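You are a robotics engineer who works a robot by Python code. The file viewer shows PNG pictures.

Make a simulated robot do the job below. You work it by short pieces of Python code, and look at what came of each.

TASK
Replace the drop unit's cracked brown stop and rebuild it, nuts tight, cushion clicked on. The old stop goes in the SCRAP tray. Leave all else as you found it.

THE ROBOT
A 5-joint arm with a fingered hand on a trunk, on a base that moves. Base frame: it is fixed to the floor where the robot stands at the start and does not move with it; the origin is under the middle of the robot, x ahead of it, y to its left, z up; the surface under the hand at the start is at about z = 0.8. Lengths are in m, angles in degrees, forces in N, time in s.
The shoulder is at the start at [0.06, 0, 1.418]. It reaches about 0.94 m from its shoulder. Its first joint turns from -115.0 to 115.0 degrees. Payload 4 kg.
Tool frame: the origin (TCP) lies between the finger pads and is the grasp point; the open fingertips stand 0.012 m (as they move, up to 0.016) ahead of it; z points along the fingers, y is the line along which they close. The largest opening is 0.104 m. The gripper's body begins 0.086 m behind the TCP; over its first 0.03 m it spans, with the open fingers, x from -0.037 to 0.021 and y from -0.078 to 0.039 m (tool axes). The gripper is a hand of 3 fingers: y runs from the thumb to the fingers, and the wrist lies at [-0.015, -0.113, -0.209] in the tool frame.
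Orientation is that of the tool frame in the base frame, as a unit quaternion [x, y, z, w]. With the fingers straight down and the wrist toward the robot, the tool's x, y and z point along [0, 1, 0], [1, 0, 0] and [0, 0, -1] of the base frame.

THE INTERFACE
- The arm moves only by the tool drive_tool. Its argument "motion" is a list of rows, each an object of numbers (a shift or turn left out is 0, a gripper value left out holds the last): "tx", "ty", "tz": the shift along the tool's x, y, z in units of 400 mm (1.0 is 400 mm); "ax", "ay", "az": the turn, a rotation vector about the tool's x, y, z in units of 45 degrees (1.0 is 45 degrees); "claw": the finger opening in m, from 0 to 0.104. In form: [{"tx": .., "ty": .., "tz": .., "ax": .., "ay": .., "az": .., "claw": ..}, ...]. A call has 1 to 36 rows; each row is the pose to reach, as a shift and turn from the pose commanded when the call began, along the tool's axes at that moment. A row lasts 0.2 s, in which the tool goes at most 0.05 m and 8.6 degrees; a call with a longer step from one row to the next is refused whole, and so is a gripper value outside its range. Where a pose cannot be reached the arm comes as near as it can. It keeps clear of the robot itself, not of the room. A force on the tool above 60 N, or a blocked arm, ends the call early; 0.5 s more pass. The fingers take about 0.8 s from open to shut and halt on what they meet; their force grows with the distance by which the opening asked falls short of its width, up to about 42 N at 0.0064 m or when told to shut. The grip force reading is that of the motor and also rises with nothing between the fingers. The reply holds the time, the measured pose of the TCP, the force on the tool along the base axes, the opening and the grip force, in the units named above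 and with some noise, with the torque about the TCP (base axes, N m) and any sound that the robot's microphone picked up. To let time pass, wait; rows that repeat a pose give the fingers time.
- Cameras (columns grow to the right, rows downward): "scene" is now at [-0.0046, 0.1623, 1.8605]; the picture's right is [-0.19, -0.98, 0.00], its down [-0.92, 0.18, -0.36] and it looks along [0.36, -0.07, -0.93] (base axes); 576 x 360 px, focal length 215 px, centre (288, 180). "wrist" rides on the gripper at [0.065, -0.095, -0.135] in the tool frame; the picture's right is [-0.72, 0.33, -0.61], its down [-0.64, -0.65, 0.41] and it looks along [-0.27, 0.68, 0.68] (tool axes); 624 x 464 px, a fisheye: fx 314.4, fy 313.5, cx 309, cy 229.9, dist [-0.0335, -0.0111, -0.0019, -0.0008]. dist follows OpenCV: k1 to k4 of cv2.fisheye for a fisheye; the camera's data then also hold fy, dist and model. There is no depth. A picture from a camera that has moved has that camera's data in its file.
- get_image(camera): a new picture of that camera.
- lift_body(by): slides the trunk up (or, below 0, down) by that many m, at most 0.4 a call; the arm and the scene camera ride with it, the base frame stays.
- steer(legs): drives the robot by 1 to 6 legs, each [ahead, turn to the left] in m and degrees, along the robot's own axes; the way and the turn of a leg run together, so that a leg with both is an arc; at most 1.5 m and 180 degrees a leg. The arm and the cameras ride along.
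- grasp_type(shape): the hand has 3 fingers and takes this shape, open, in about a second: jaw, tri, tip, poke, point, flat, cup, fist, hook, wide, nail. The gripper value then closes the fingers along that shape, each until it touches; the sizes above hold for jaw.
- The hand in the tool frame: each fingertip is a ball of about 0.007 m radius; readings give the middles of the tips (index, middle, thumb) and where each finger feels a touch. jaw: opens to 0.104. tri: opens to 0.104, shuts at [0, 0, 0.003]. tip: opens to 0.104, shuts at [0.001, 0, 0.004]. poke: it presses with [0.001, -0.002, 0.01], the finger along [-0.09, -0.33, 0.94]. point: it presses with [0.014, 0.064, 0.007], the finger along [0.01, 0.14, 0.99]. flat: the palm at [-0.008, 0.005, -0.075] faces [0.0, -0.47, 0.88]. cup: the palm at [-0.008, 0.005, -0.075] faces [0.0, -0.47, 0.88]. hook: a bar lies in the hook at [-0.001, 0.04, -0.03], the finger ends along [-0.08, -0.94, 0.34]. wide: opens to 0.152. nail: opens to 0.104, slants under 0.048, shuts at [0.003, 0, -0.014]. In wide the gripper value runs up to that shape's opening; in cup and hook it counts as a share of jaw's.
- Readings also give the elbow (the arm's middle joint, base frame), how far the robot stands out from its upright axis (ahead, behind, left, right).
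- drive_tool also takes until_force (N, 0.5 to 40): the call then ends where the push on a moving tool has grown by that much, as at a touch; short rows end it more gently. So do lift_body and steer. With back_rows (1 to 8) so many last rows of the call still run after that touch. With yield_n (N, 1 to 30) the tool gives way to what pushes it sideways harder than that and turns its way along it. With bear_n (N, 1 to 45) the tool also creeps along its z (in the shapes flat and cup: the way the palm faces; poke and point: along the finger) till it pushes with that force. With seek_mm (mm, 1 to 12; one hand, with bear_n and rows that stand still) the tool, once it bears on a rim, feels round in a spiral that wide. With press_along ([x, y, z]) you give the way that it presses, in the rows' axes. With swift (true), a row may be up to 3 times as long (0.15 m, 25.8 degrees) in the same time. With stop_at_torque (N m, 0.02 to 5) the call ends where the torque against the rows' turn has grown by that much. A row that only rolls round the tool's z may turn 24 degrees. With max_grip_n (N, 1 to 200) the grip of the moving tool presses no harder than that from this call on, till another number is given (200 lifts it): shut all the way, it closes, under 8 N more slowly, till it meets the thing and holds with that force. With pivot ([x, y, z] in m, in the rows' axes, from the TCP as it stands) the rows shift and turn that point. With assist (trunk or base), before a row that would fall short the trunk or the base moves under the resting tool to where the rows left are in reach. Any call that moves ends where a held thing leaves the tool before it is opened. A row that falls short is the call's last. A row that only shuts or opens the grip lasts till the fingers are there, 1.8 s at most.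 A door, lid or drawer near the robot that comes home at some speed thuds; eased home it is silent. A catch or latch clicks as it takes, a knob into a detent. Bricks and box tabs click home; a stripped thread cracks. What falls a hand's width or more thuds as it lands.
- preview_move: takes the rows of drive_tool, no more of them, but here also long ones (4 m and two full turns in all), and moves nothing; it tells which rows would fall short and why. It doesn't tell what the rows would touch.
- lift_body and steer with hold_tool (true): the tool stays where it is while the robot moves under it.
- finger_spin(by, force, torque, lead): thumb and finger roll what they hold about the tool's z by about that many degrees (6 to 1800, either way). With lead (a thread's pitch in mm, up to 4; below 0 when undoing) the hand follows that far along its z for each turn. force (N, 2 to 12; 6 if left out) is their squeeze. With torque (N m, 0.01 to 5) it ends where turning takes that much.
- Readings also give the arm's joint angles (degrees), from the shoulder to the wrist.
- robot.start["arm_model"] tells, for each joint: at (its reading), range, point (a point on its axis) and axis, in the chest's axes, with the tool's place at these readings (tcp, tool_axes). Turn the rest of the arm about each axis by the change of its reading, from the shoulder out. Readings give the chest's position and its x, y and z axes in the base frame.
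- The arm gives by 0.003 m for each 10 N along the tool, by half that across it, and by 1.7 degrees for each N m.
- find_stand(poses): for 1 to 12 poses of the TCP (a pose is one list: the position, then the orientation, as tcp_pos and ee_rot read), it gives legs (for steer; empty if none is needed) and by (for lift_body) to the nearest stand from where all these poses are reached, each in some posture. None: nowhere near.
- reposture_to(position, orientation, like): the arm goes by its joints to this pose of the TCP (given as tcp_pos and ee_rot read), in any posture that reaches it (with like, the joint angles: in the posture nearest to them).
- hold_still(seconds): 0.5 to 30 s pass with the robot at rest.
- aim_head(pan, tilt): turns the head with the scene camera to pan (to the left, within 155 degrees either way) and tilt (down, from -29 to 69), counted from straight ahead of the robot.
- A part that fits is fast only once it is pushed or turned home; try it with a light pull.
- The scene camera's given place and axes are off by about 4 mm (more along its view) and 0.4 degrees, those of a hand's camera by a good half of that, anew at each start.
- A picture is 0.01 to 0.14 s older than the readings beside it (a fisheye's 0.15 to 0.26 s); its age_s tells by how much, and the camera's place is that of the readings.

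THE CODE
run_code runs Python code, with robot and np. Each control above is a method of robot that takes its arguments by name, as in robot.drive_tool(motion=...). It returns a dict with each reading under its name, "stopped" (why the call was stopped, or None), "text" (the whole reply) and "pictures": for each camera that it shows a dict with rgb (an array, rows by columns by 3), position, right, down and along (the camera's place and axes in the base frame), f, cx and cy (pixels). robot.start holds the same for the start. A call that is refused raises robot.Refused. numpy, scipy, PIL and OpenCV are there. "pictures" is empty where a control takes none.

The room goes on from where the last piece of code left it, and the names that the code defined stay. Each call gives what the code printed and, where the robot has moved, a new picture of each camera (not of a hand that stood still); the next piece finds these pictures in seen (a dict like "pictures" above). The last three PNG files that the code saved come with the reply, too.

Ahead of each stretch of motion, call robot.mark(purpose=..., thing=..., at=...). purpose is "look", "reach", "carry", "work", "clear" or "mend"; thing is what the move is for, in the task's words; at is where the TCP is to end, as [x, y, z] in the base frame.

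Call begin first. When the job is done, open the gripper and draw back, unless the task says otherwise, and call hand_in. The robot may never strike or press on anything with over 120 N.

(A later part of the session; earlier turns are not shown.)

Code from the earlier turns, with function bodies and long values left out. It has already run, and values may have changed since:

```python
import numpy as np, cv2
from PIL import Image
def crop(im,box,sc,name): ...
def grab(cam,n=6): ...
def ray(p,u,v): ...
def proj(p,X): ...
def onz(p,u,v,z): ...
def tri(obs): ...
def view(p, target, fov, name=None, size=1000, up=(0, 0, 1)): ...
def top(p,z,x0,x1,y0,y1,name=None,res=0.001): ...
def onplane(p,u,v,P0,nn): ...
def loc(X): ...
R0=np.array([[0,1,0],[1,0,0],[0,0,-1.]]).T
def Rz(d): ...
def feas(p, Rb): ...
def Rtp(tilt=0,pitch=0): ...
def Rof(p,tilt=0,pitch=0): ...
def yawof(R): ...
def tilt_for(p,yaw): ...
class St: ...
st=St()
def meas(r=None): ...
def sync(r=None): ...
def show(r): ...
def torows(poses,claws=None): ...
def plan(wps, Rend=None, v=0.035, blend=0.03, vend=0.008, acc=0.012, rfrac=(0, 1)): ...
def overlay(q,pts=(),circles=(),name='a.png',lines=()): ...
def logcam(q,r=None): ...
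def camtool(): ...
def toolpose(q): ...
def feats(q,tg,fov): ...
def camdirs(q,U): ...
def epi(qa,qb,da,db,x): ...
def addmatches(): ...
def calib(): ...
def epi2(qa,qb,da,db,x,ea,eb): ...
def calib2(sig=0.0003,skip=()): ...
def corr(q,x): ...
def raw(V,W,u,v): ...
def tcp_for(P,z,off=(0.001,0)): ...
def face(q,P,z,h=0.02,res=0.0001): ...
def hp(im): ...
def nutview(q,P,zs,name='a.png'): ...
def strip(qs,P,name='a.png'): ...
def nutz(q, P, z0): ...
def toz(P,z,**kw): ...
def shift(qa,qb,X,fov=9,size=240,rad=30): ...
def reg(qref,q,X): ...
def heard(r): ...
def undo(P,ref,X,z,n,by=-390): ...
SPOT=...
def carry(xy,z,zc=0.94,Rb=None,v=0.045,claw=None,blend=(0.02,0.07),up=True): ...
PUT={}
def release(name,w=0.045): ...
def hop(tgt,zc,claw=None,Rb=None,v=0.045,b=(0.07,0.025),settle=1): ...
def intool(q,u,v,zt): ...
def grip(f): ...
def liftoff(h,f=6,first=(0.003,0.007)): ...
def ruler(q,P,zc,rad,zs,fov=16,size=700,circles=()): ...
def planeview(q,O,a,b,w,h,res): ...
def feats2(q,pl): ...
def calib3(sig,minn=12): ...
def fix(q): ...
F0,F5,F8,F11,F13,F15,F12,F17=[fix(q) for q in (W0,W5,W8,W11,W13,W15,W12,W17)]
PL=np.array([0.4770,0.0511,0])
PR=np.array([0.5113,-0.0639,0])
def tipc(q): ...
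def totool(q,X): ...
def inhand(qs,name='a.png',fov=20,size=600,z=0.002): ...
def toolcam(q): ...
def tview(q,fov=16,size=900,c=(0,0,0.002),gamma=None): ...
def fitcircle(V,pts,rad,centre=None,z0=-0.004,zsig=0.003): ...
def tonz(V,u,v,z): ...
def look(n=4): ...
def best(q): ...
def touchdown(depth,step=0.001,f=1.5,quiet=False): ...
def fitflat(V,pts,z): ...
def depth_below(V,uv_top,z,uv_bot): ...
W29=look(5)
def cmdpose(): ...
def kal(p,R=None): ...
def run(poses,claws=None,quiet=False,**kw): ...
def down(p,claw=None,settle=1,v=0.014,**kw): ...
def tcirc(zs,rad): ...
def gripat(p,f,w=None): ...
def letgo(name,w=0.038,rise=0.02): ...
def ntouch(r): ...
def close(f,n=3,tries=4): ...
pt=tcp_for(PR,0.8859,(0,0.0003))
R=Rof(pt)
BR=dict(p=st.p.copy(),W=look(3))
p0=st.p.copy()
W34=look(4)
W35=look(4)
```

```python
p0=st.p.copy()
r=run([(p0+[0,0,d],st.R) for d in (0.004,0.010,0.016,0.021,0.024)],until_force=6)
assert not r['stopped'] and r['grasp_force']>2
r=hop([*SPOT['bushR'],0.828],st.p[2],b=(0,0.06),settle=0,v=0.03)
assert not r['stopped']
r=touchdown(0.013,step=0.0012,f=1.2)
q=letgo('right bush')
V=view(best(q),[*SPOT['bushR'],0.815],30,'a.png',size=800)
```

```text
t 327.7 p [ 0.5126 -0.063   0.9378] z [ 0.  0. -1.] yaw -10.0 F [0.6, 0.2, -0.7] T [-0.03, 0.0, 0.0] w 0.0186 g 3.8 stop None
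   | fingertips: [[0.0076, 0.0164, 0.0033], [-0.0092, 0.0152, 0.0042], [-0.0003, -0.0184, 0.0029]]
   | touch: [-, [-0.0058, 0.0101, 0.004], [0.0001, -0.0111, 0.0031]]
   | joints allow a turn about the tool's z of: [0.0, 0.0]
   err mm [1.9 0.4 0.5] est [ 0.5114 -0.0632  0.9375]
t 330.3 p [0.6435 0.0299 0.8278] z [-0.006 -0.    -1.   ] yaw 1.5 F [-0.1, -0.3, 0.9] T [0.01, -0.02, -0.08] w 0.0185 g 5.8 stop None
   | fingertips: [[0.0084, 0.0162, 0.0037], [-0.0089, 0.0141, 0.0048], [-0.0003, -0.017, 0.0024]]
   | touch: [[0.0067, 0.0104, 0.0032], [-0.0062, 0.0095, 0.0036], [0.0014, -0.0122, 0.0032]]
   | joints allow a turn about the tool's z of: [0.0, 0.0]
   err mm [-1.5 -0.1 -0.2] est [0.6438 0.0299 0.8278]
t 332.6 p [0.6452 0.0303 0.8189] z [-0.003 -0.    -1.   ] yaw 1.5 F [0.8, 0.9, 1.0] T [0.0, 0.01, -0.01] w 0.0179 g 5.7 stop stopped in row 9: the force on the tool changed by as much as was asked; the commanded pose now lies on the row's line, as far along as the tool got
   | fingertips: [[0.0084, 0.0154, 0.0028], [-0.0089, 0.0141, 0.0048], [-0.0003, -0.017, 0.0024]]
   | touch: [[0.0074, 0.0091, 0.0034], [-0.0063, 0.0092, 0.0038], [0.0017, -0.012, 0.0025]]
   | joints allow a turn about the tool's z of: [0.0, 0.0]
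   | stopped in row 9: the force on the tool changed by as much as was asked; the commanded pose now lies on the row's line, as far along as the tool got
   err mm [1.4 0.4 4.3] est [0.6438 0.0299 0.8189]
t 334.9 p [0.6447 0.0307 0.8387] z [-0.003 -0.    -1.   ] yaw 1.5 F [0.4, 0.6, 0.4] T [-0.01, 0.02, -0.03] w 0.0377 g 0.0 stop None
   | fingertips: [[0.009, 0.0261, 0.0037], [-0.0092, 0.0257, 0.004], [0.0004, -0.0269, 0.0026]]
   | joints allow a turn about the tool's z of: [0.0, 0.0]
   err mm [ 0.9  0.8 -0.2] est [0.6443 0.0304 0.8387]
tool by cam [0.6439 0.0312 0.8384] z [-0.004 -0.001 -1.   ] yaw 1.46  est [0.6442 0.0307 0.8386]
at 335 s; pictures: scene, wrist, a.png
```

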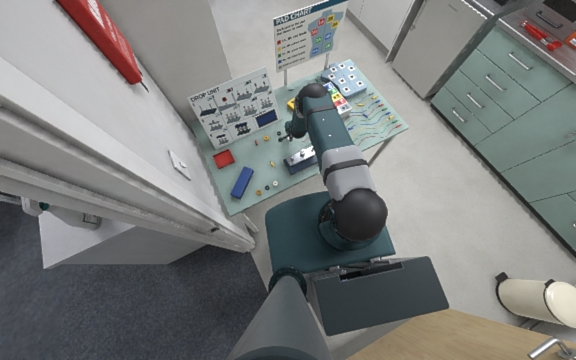

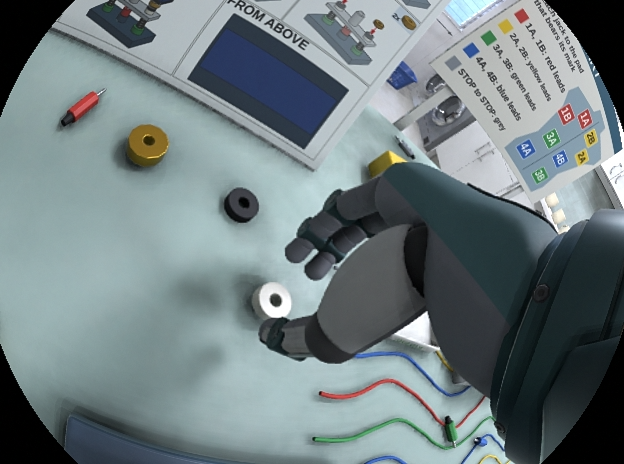

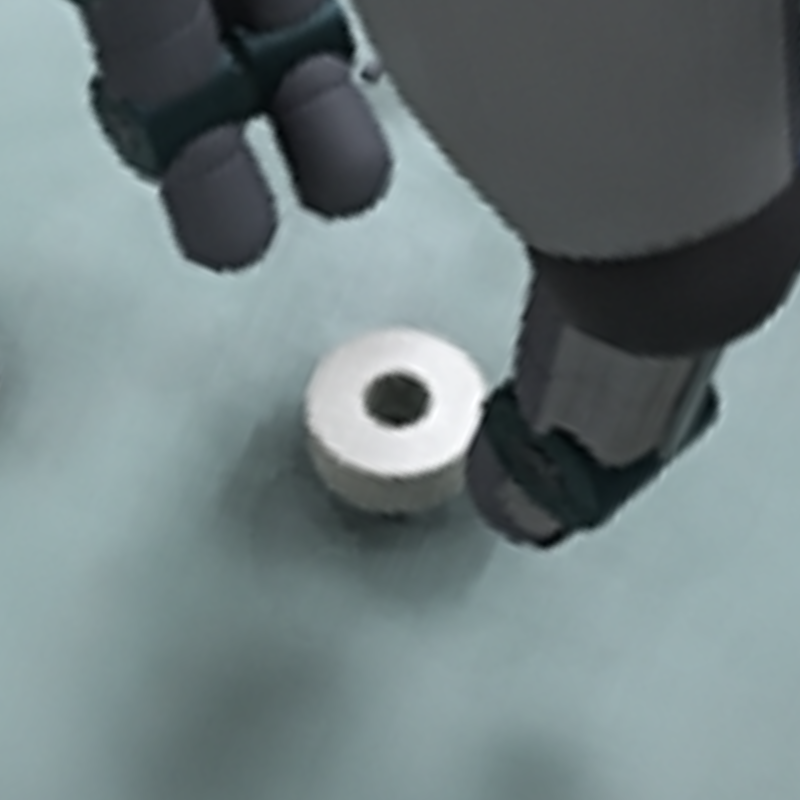

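```python
PUT['right bush']['X']=onz(V,398,399,0.816); print(PUT['right bush']['X'])
C=(PL+PR)/2
robot.mark(purpose='reach',thing='plate',at=[*C[:2],0.902])
r=hop(C+[0,0,0.945],0.955,claw=0.048,Rb=R0,b=(0.08,0.02),settle=2,v=0.04)
W36=look(5); B=best(W36)
V=view(B,C+[0,0,0.89],50,size=1200)
overlay(V,circles=[(C+[0,0,0.913],0.013),(C+[0,0,0.8735],0.013),(PL+[0,0,0.906],0.003),(PL+[0,0,0.8735],0.008),(PR+[0,0,0.906],0.003)],name='a.png')
im=top(best(W35),0.8735,0.42,0.57,-0.11,0.10,'b.png',0.0002)
```

```text
[0.64468656 0.03051891 0.816     ]
t 337.3 p [ 0.4957 -0.0078  0.9471] z [ 0.001 -0.004 -1.   ] yaw -2.9 F [0.6, 0.1, -0.5] T [0.03, -0.02, 0.0] w 0.046 g 0.1 stop None
   | mean force: [-0.55, -0.14, 0.22]
   | fingertips: [[0.0093, 0.0312, 0.0037], [-0.0098, 0.0313, 0.0042], [-0.0006, -0.0319, 0.0026]]
   | joints allow a turn about the tool's z of: [0.0, 0.0]
   err mm [ 1.5 -1.4  2.1] est [ 0.4953 -0.0075  0.9466]
tool by cam [ 0.4947 -0.0074  0.9467] z [ 0.    -0.001 -1.   ] yaw -2.92  est [ 0.495  -0.0074  0.9467]
at 337 s; pictures: scene, wrist, a.png, b.png
```

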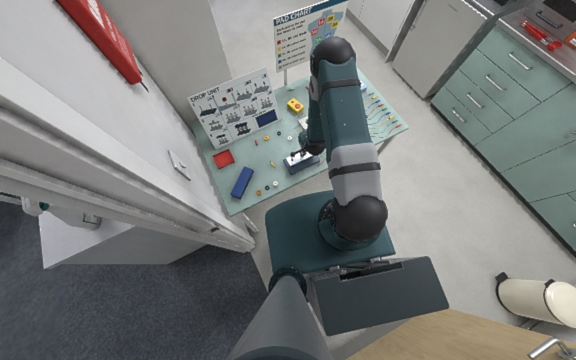

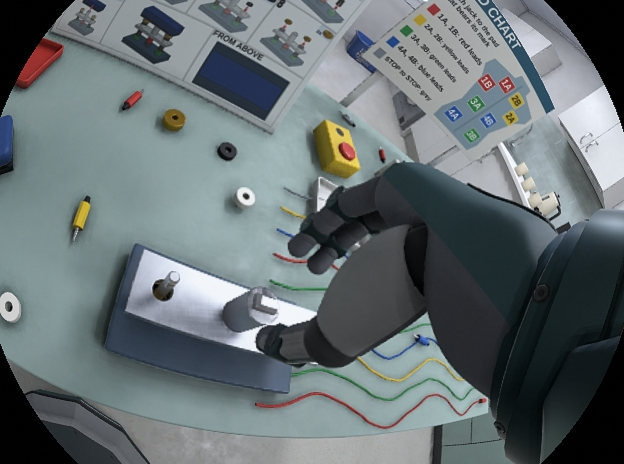

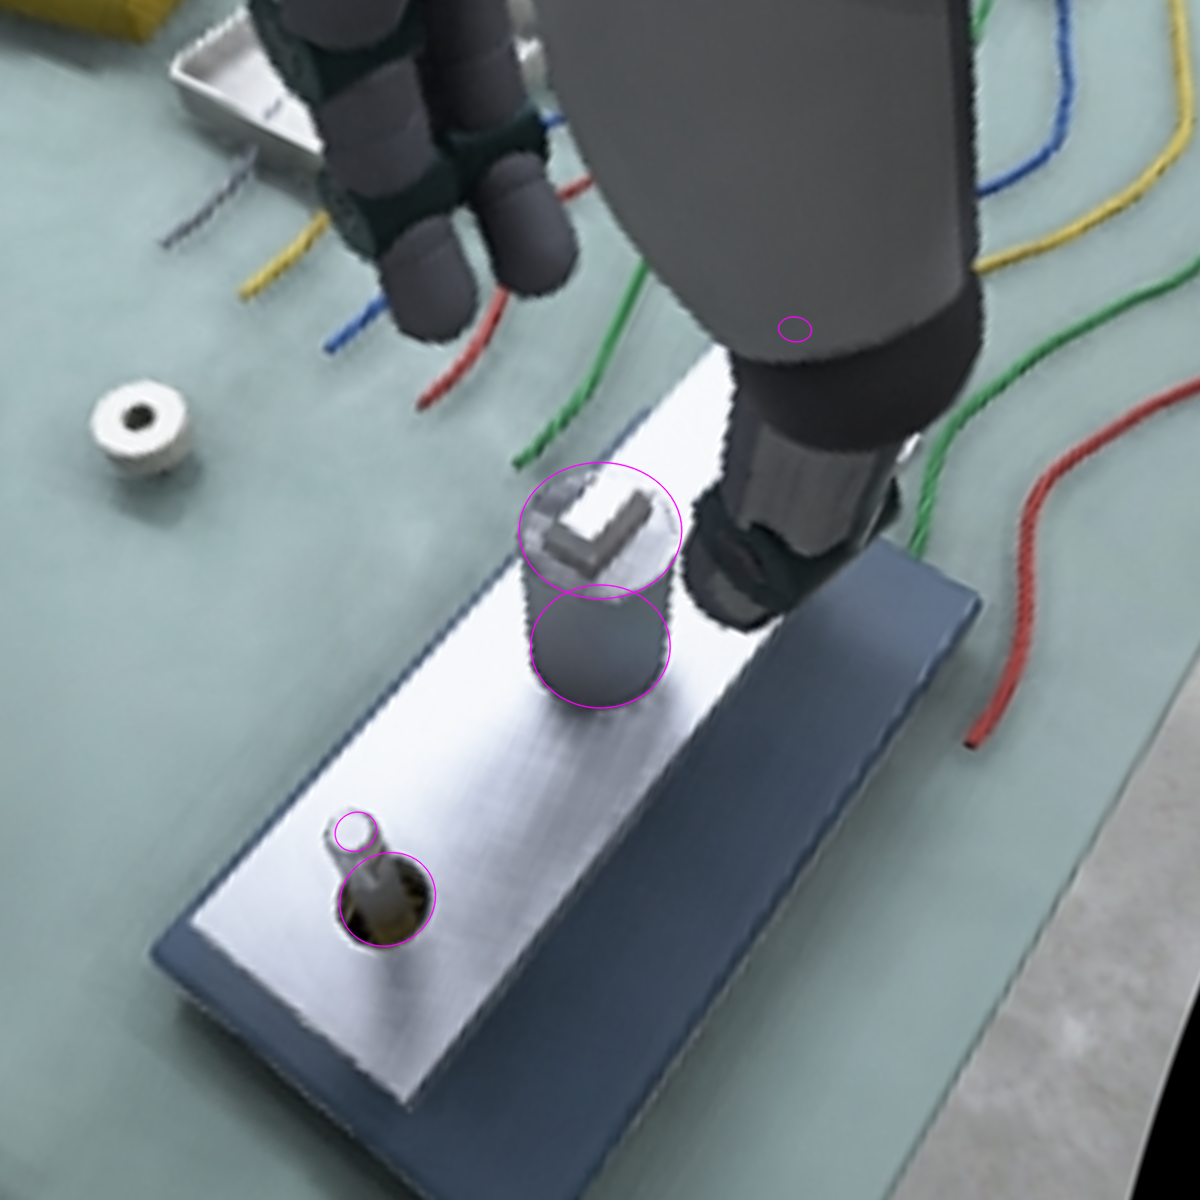

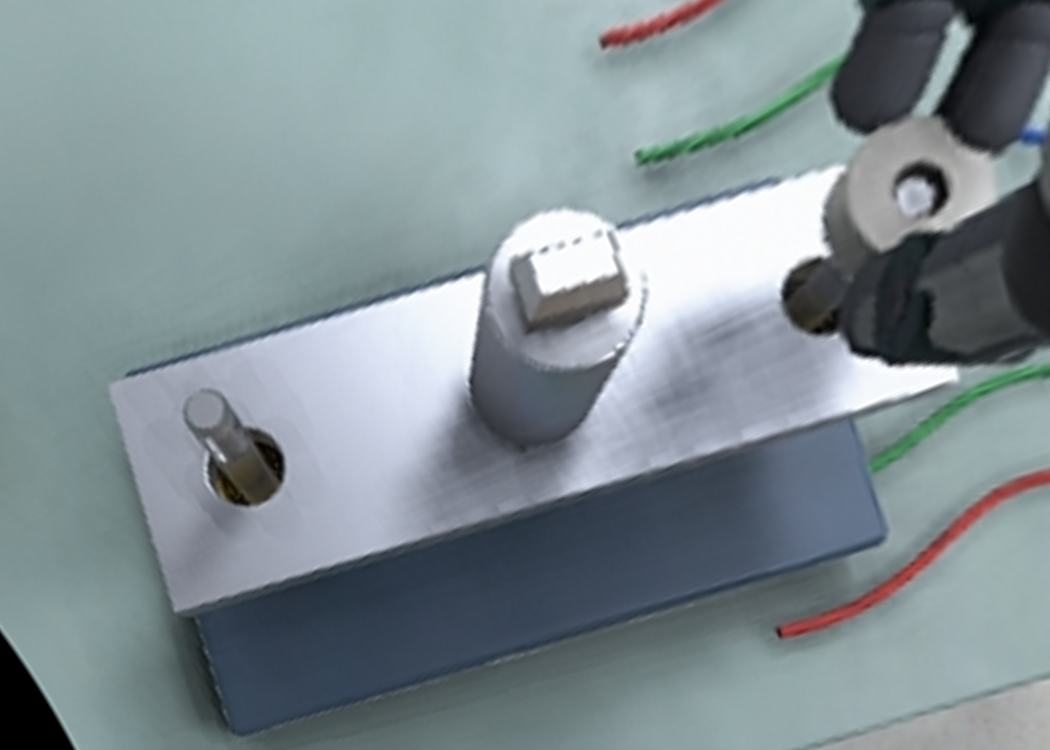

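```python
r=down(tcp_for(C,0.9035,(0,0.0003)),claw=0.042,settle=1,v=0.018)
robot.mark(purpose='carry',thing='plate',at=[0.58,0.17,0.838])
r=close(16)
PLT=dict(p=st.p.copy(),W=look(4))
p0=st.p.copy()
r=run([(p0+[0,0,d],st.R) for d in (0.002,0.005,0.010,0.015,0.02,0.025,0.03,0.03)],until_force=9)
W37=look(4)
Image.fromarray(np.hstack([tview(q,fov=60,size=900,c=(0.02,0,0.02))['rgb'] for q in (PLT['W'],W37)])).save('a.png')
```

```text
t 338.8 p [ 0.4933 -0.006   0.9012] z [-0.001  0.001 -1.   ] yaw -2.8 F [0.4, -0.8, -0.2] T [-0.02, -0.01, 0.03] w 0.0414 g 0.1 stop None
   | fingertips: [[0.0094, 0.027, 0.004], [-0.0093, 0.0275, 0.0038], [0.0004, -0.0288, 0.0027]]
   | joints allow a turn about the tool's z of: [0.0, 0.0]
   err mm [-0.6  0.4 -2.3] est [ 0.4936 -0.0062  0.9024]
t 341.1 p [ 0.4932 -0.0057  0.9014] z [-0.001  0.001 -1.   ] yaw -2.6 F [-0.6, -0.1, 0.5] T [-0.03, -0.04, 0.01] w 0.0187 g 11.6 stop None
   | mean force: [0.05, 0.69, -0.27]
   | fingertips: [[0.0091, 0.0147, 0.0038], [-0.0092, 0.0173, 0.0034], [-0.0003, -0.0167, 0.0026]]
   | touch: [[0.0052, 0.0115, 0.0042], [-0.007, 0.013, 0.0035], [0.0, -0.0107, 0.003]]
   | joints allow a turn about the tool's z of: [0.0, 0.0]
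tool by cam [ 0.4936 -0.0052  0.9033] z [ 0.     0.001 -1.   ] yaw -2.73  est [ 0.4936 -0.0059  0.9027]
t 343.1 p [ 0.4916 -0.0051  0.9328] z [-0.001 -0.001 -1.   ] yaw -2.8 F [0.5, 0.3, -3.0] T [0.03, -0.03, 0.02] w 0.0176 g 16.2 stop None
   | fingertips: [[0.0091, 0.0147, 0.0038], [-0.0101, 0.017, 0.0042], [-0.0004, -0.0163, 0.0031]]
   | touch: [[0.0055, 0.0101, 0.004], [-0.0079, 0.0132, 0.0039], [0.0008, -0.0121, 0.0027]]
   | joints allow a turn about the tool's z of: [0.0, 0.0]
   err mm [-2.   0.8  0.1] est [ 0.4936 -0.0059  0.9327]
tool by cam [ 0.4925 -0.0055  0.9337] z [-0.     0.001 -1.   ] yaw -2.67  est [ 0.4936 -0.0059  0.9327]
at 343 s; pictures: scene, wrist, a.png
```

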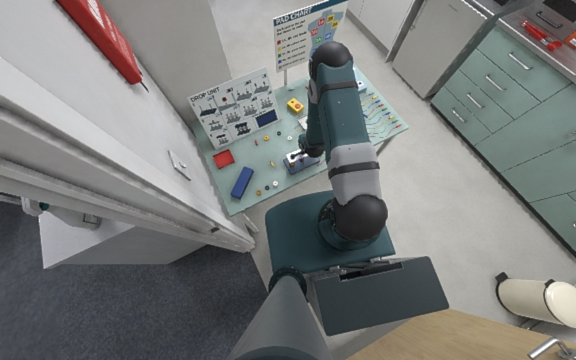

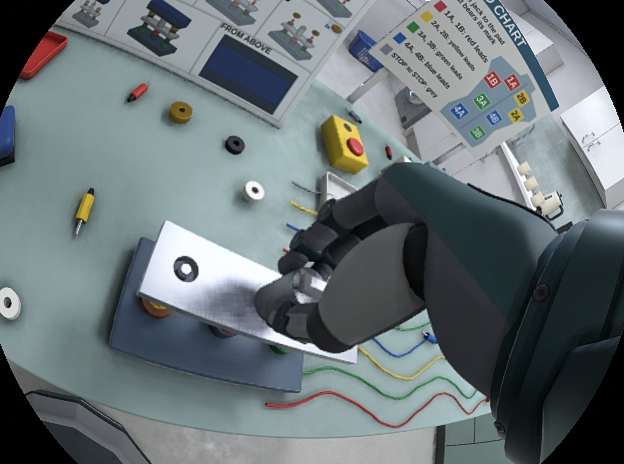

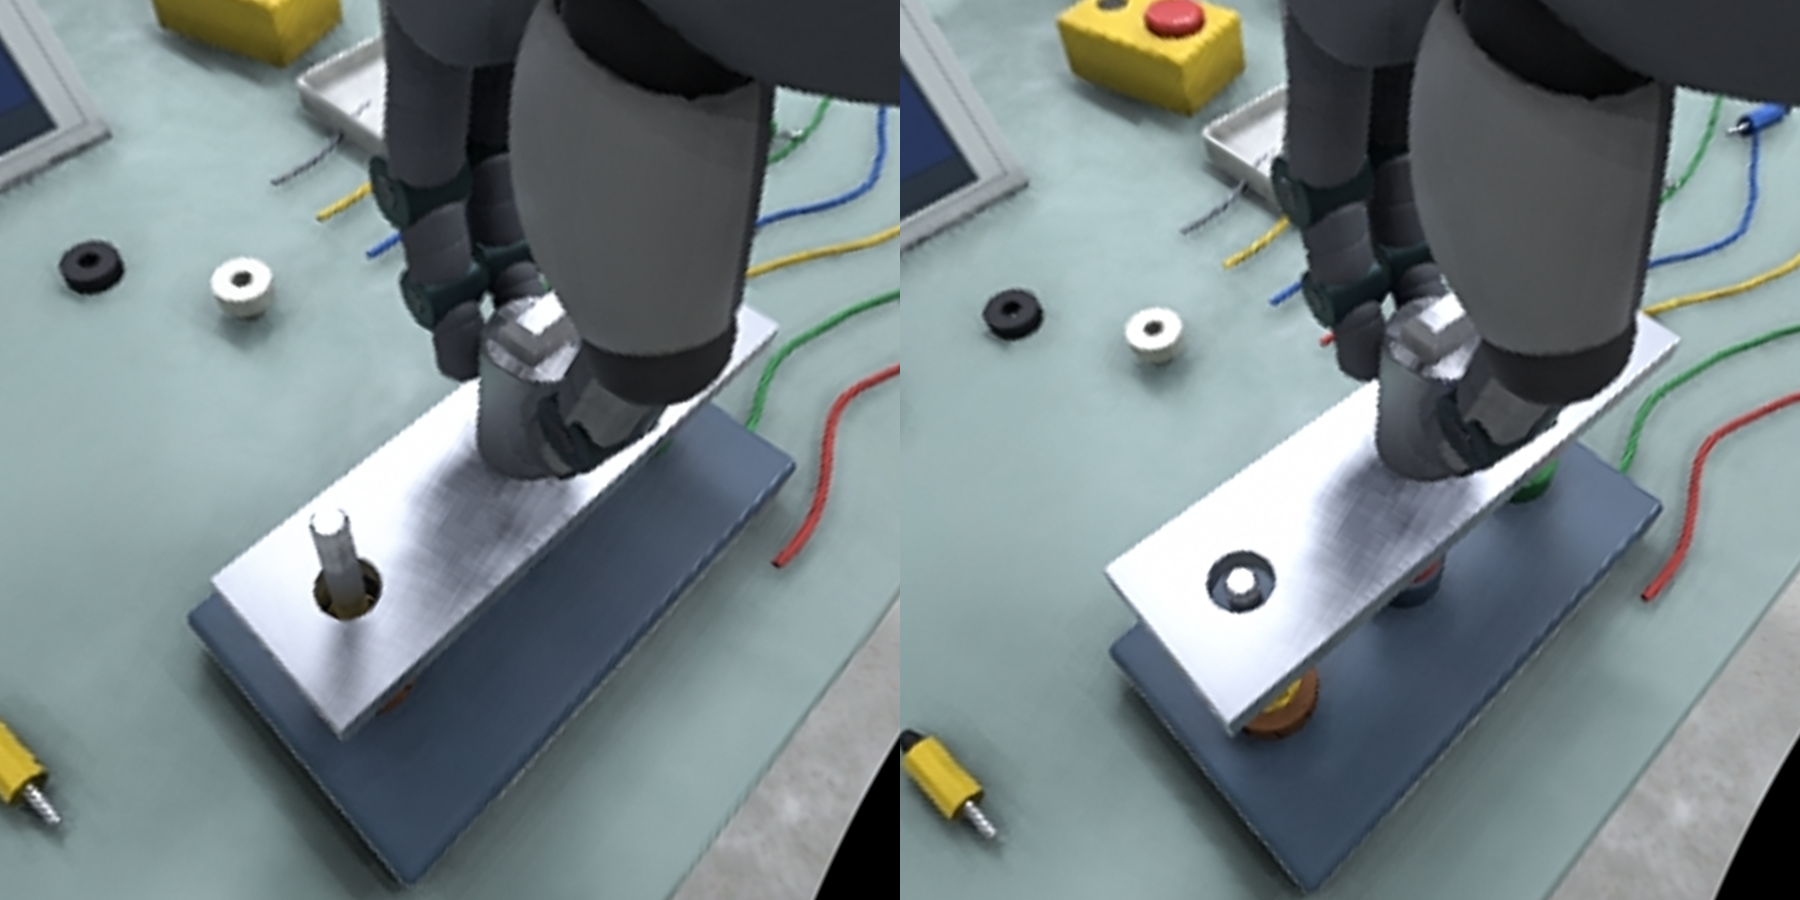

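```python
SPOT['plate']=(0.58,0.17)
ps=plan([st.p+[0,0,0.037],[*SPOT['plate'],st.p[2]+0.037],[*SPOT['plate'],0.847]],blend=[0.014,0.06],v=0.035)
r=run(ps)
r=touchdown(0.016,step=0.0012,f=3.0)
W38=look(3)
q=letgo('plate',w=0.044,rise=0.04)
Image.fromarray(np.hstack([tview(W38,fov=60,size=900,c=(0.02,0,0.02))['rgb'],view(best(q),[*SPOT['plate'],0.81],60,size=900)['rgb']])).save('a.png')
```

```text
t 346.1 p [0.5791 0.1692 0.8465] z [-0.004 -0.002 -1.   ] yaw 16.4 F [0.4, -0.8, -3.3] T [0.0, 0.0, 0.01] w 0.0177 g 16.0 stop None
   | fingertips: [[0.0091, 0.0147, 0.0038], [-0.0101, 0.017, 0.0042], [-0.0005, -0.0167, 0.0025]]
   | touch: [[0.0045, 0.0104, 0.0038], [-0.0083, 0.0129, 0.0045], [-0.0012, -0.0119, 0.0031]]
   | joints allow a turn about the tool's z of: [0.0, 0.0]
   err mm [-0.9 -0.8 -0.5] est [0.58  0.17  0.847]
t 348.9 p [0.5794 0.1698 0.8385] z [-0.003 -0.    -1.   ] yaw 16.4 F [0.2, 0.3, -2.1] T [0.01, -0.01, -0.04] w 0.0181 g 15.9 stop stopped in row 11: the force on the tool changed by as much as was asked; the commanded pose now lies on the row's line, as far along as the tool got
   | fingertips: [[0.0092, 0.0132, 0.0033], [-0.0104, 0.0164, 0.0043], [-0.0005, -0.0167, 0.0025]]
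   | touch: [[0.0045, 0.0107, 0.0027], [-0.0083, 0.0117, 0.0046], [-0.0005, -0.0114, 0.0022]]
   | joints allow a turn about the tool's z of: [0.0, 0.0]
   | stopped in row 11: the force on the tool changed by as much as was asked; the commanded pose now lies on the row's line, as far along as the tool got
   err mm [-0.6 -0.2  8.3] est [0.58   0.17   0.8385]
tool by cam [0.5794 0.1707 0.8379] z [-0.002 -0.    -1.   ] yaw 16.46  est [0.5795 0.1705 0.838 ]
t 351.4 p [0.58   0.1694 0.8774] z [-0.003 -0.    -1.   ] yaw 16.4 F [-0.6, 0.5, 0.4] T [0.02, 0.01, 0.01] w 0.0429 g 0.0 stop None
   | fingertips: [[0.0091, 0.0289, 0.0035], [-0.0084, 0.0294, 0.0047], [0.0008, -0.0304, 0.0033]]
   | joints allow a turn about the tool's z of: [0.0, 0.0]
   err mm [ 0.5 -1.1 -0.6] est [0.5798 0.1699 0.8776]
tool by cam [0.5794 0.1704 0.8783] z [-0.001 -0.003 -1.   ] yaw 16.48  est [0.5797 0.1701 0.8779]
at 351 s; pictures: scene, wrist, a.png
```

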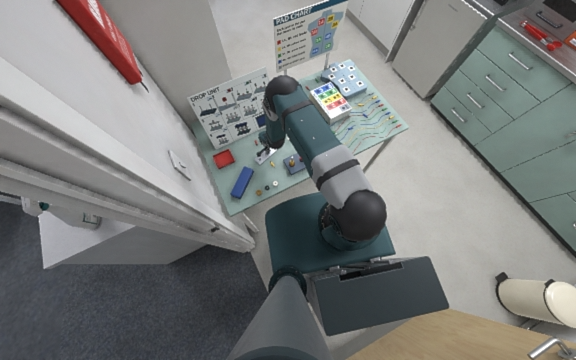

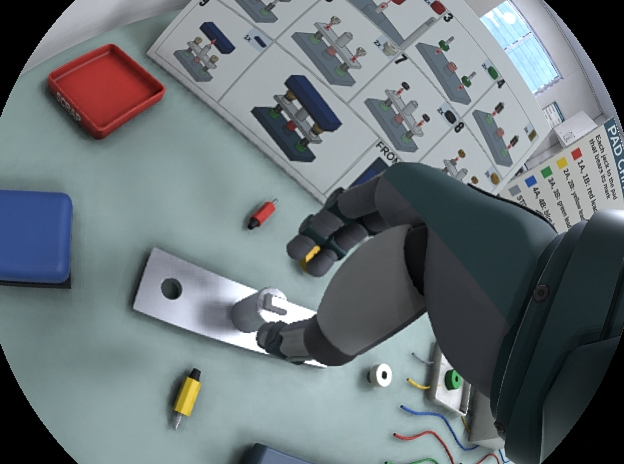

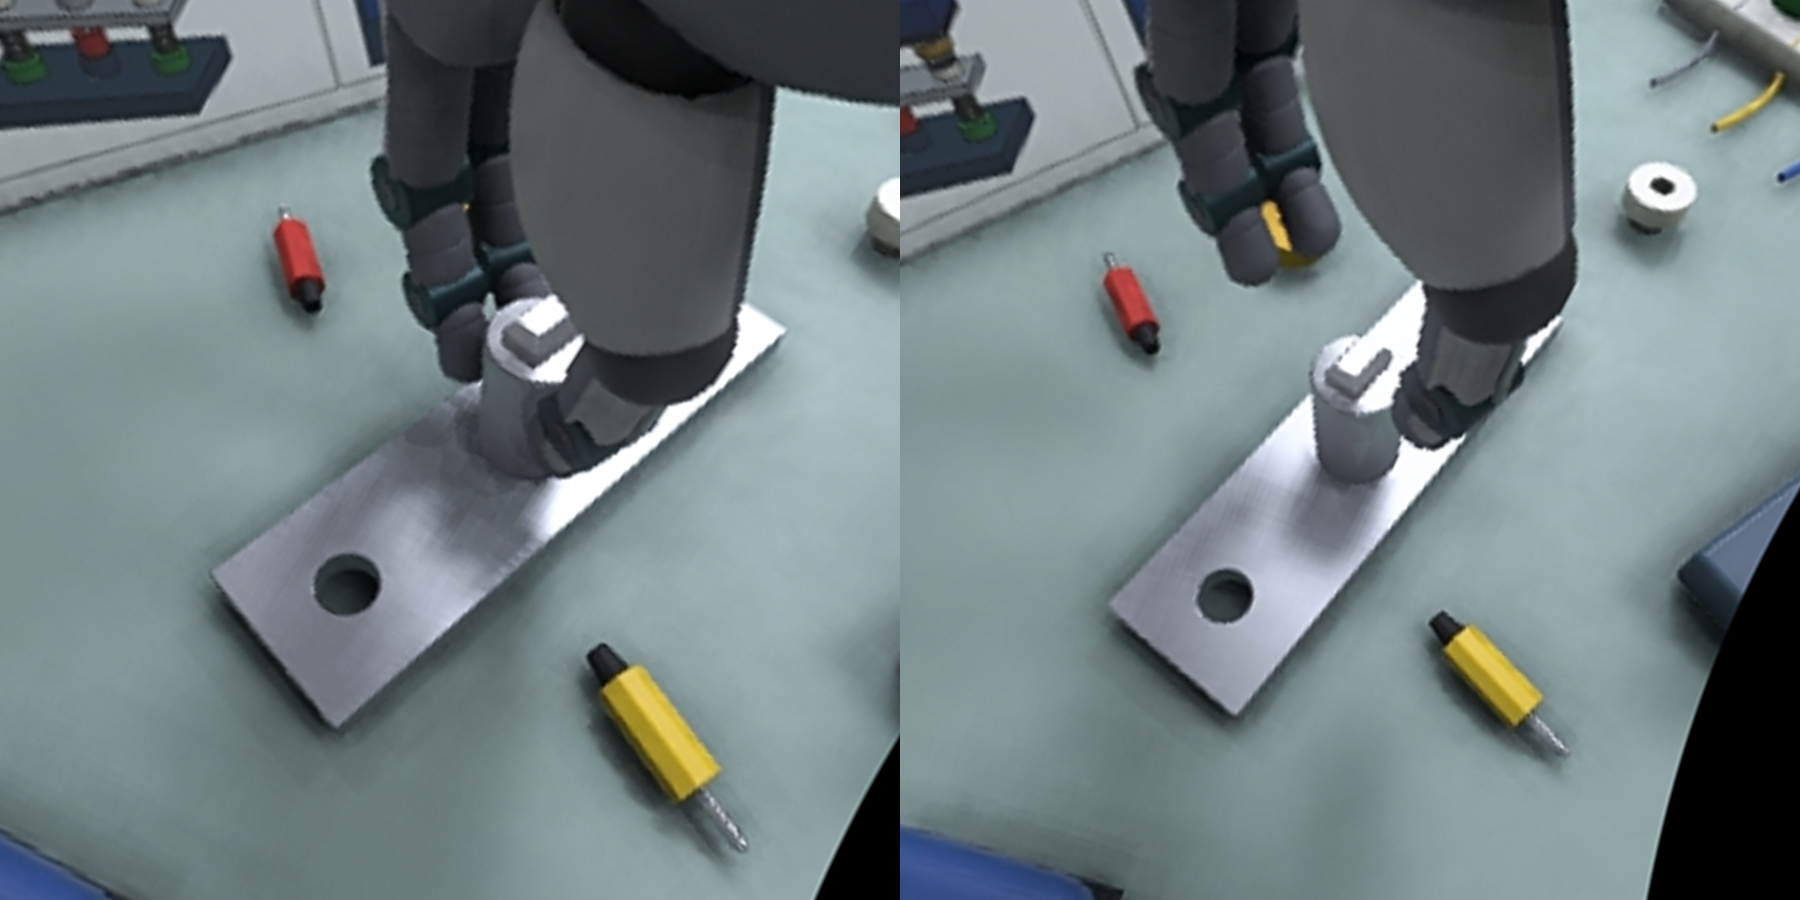

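```python
robot.mark(purpose='reach',thing='left spring',at=[*PL[:2],0.86])
r=hop(tcp_for(PL,0.90,(0,0.0003)),0.945,claw=0.042,Rb=R0,b=(0.05,0.02),settle=2,v=0.04)
W39=look(5); B=best(W39)
V=view(B,PL+[0,0,0.85],26,size=1000)
im1=overlay(V,circles=[(PL+[0,0,0.906],0.003),(PL+[0,0,0.8655],0.0095),(PL+[0,0,0.831],0.015)],name='a.png')
V=view(B,PR+[0,0,0.85],26,size=1000); B29=best(W29)
Image.fromarray(np.hstack([ruler(B29,PL,0.84,0.015,np.arange(0.812,0.87,0.002),fov=22,size=800),ruler(F0,PL,0.84,0.015,np.arange(0.812,0.87,0.002),fov=13,size=800)])).save('b.png')
```

```text
t 354.0 p [0.4778 0.0501 0.8975] z [-0.003 -0.003 -1.   ] yaw 4.8 F [-0.1, -0.1, -0.6] T [0.0, 0.01, -0.01] w 0.0424 g 0.1 stop None
   | mean force: [0.1, -0.23, -0.15]
   | fingertips: [[0.0087, 0.0279, 0.0041], [-0.0092, 0.0278, 0.0038], [-0.0007, -0.0283, 0.0027]]
   | joints allow a turn about the tool's z of: [0.0, 0.0]
   err mm [ 1.1 -1.  -2.5] est [0.4775 0.0504 0.8982]
tool by cam [0.4765 0.0488 0.8978] z [-0.002  0.    -1.   ] yaw 4.88  est [0.4771 0.0497 0.898 ]
at 354 s; pictures: scene, wrist, a.png, b.png
```

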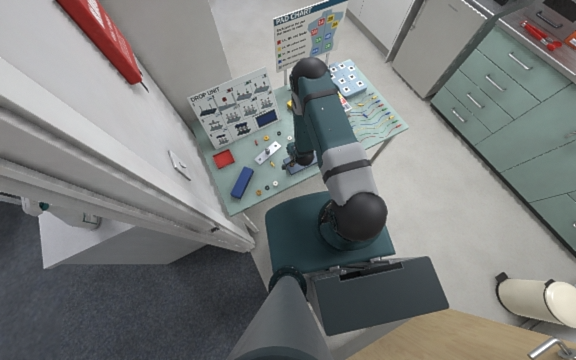

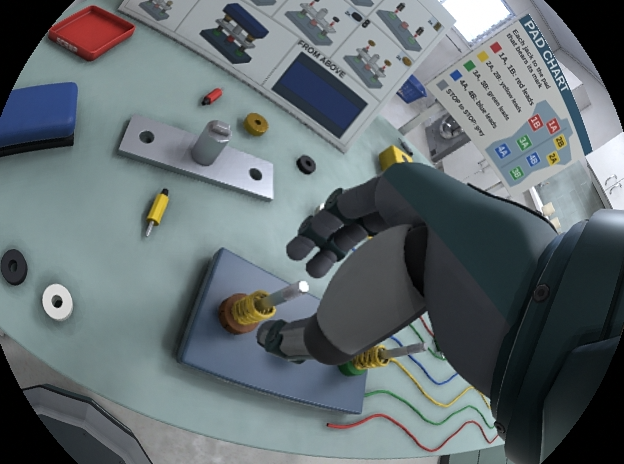

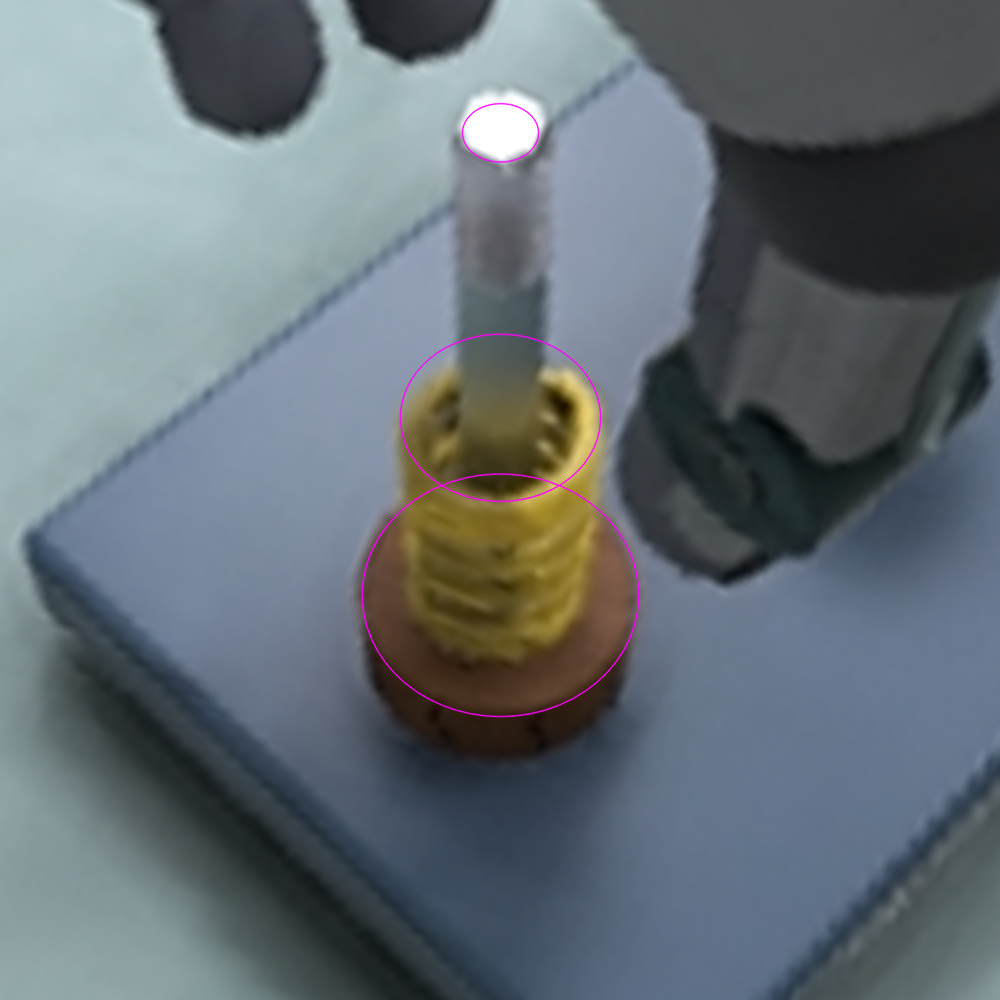

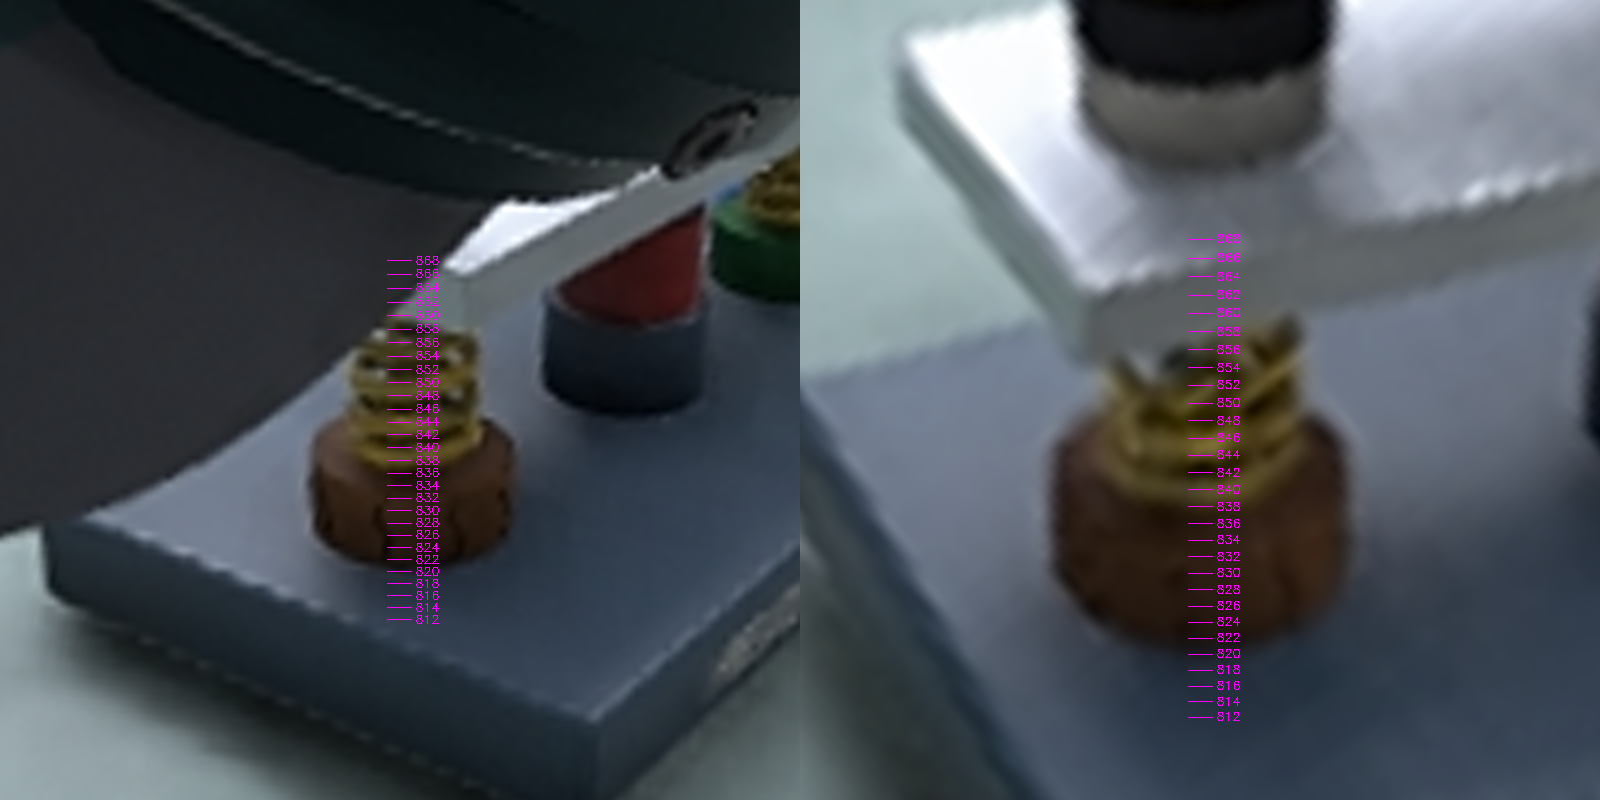

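```python
r=down(tcp_for(PL,0.860,(0.0003,0.0)),claw=0.036,settle=1,v=0.016,until_force=4) if False else down(tcp_for(PL,0.860,(0.0003,0.0)),claw=0.036,settle=1,v=0.016)
robot.mark(purpose='carry',thing='left spring',at=[*SPOT['spring'],0.826])
r=close(6)
SP=dict(p=st.p.copy(),W=look(4))
p0=st.p.copy()
r=run([(p0+[0,0,d],st.R) for d in (0.003,0.009,0.018,0.029,0.040,0.050,0.057,0.06,0.06)])
W40=look(4)
Image.fromarray(np.hstack([tview(q,fov=26,size=800,c=(0,0,0.008))['rgb'] for q in (SP['W'],W40)])).save('a.png')
```

```text
t 355.3 p [0.4774 0.0532 0.8605] z [-0.004  0.001 -1.   ] yaw 4.8 F [-0.1, -0.6, -0.3] T [0.03, 0.01, 0.0] w 0.0356 g 0.1 stop None
   | fingertips: [[0.0088, 0.0254, 0.0042], [-0.0096, 0.0248, 0.0038], [0.0002, -0.0267, 0.0033]]
   | joints allow a turn about the tool's z of: [0.0, 0.0]
   err mm [0.4 2.4 0.5] est [0.4772 0.0519 0.8602]
t 357.7 p [0.4774 0.0531 0.8609] z [-0.006 -0.    -1.   ] yaw 4.8 F [0.0, 0.0, -0.4] T [0.01, 0.02, -0.02] w 0.0122 g 4.9 stop None
   | mean force: [-0.17, 0.38, 0.1]
   | fingertips: [[0.0075, 0.0098, 0.0041], [-0.0096, 0.0129, 0.0043], [0.0001, -0.0158, 0.0037]]
   | touch: [[0.0055, 0.0051, 0.0035], [-0.0078, 0.0073, 0.003], [-0.0012, -0.0098, 0.0022]]
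   | joints allow a turn about the tool's z of: [0.0, 0.0]
tool by cam [0.4778 0.0512 0.8616] z [-0.005  0.001 -1.   ] yaw 4.88  est [0.4774 0.0517 0.8607]
t 359.7 p [0.4768 0.0529 0.9211] z [-0.004  0.001 -1.   ] yaw 4.8 F [-0.3, -0.2, -0.8] T [0.01, -0.01, 0.0] w 0.0127 g 6.1 stop None
   | fingertips: [[0.009, 0.0098, 0.0041], [-0.0074, 0.013, 0.0035], [-0.0004, -0.0152, 0.0027]]
   | touch: [[0.0062, 0.0048, 0.004], [-0.0072, 0.0079, 0.003], [-0.0007, -0.01, 0.003]]
   | joints allow a turn about the tool's z of: [0.0, 0.0]
   err mm [-0.6  1.2  0.4] est [0.4771 0.0522 0.9209]
tool by cam [0.4763 0.052  0.9209] z [-0.004  0.002 -1.   ] yaw 4.95  est [0.4768 0.0522 0.9209]
at 360 s; pictures: scene, wrist, a.png
```

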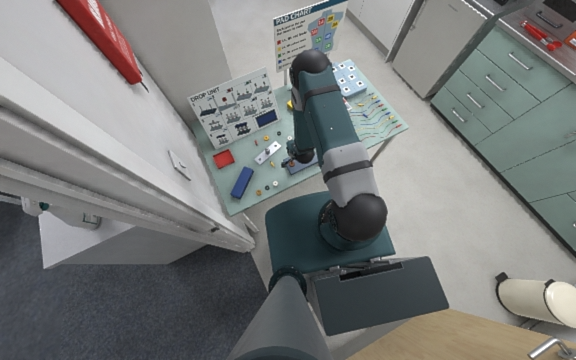

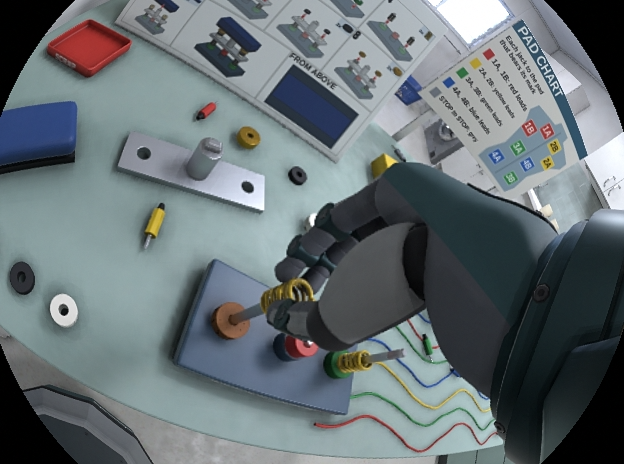

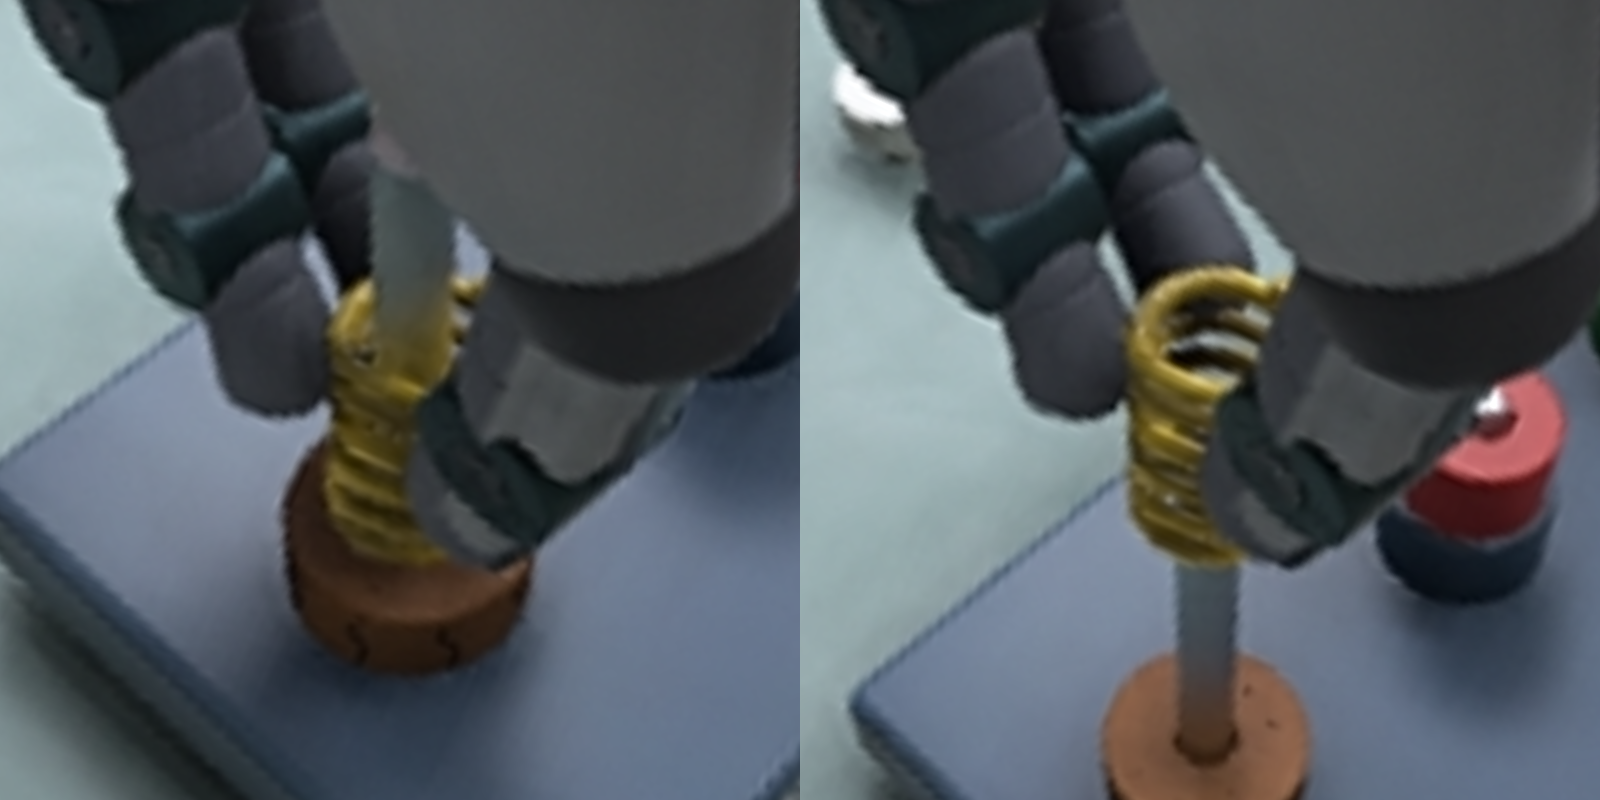

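```python
ps=plan([[*st.p[:2],0.957],[*SPOT['spring'],0.957],[*SPOT['spring'],0.834]],blend=[0.015,0.045],v=0.035)
r=run(ps)
r=touchdown(0.013,step=0.0012,f=1.2)
W41=look(3)
q=letgo('left spring',w=0.04,rise=0.026)
Image.fromarray(np.hstack([tview(W41,fov=26,size=800,c=(0,0,0.008))['rgb'],view(best(q),[*SPOT['spring'],0.82],26,size=800)['rgb']])).save('a.png')
```

```text
t 362.1 p [0.4023 0.1116 0.8354] z [-0.006 -0.001 -1.   ] yaw 15.5 F [0.3, 0.1, 0.1] T [-0.05, 0.01, -0.04] w 0.0127 g 5.8 stop None
   | fingertips: [[0.0093, 0.0098, 0.0031], [-0.0089, 0.013, 0.0034], [0.0012, -0.0147, 0.0033]]
   | touch: [[0.0065, 0.0054, 0.004], [-0.0074, 0.0076, 0.0034], [-0.0018, -0.0098, 0.0023]]
   | joints allow a turn about the tool's z of: [0.0, 0.0]
   err mm [ 0.3 -0.4  1.4] est [0.4022 0.1117 0.8349]
t 364.3 p [0.4005 0.1122 0.8266] z [-0.006  0.002 -1.   ] yaw 15.5 F [-0.7, 0.1, 1.7] T [0.02, -0.01, 0.02] w 0.0103 g 6.3 stop stopped in row 9: the force on the tool changed by as much as was asked; the commanded pose now lies on the row's line, as far along as the tool got
   | fingertips: [[0.0097, 0.0091, 0.004], [-0.0095, 0.0128, 0.0027], [-0.0005, -0.0153, 0.0033]]
   | touch: [[0.005, 0.0051, 0.0038], [-0.0078, 0.0076, 0.0027], [-0.0008, -0.0096, 0.0032]]
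   | joints allow a turn about the tool's z of: [0.0, 0.0]
   | stopped in row 9: the force on the tool changed by as much as was asked; the commanded pose now lies on the row's line, as far along as the tool got
   err mm [-1.7  0.5  4.9] est [0.4022 0.1117 0.8266]
tool by cam [0.4012 0.1116 0.8262] z [-0.007 -0.001 -1.   ] yaw 15.64  est [0.4017 0.1117 0.8263]
t 366.9 p [0.4035 0.1115 0.8534] z [-0.006 -0.001 -1.   ] yaw 15.4 F [0.1, -0.6, -0.2] T [-0.02, -0.03, 0.01] w 0.0386 g 0.0 stop None
   | fingertips: [[0.0097, 0.0272, 0.0035], [-0.0093, 0.0266, 0.004], [-0.0001, -0.0279, 0.0039]]
   | joints allow a turn about the tool's z of: [0.0, 0.0]
   err mm [ 1.8 -0.2  1.1] est [0.4025 0.1116 0.8529]
tool by cam [0.4035 0.1114 0.8526] z [-0.006 -0.002 -1.   ] yaw 15.56  est [0.4028 0.1115 0.8528]
at 367 s; pictures: scene, wrist, a.png
```

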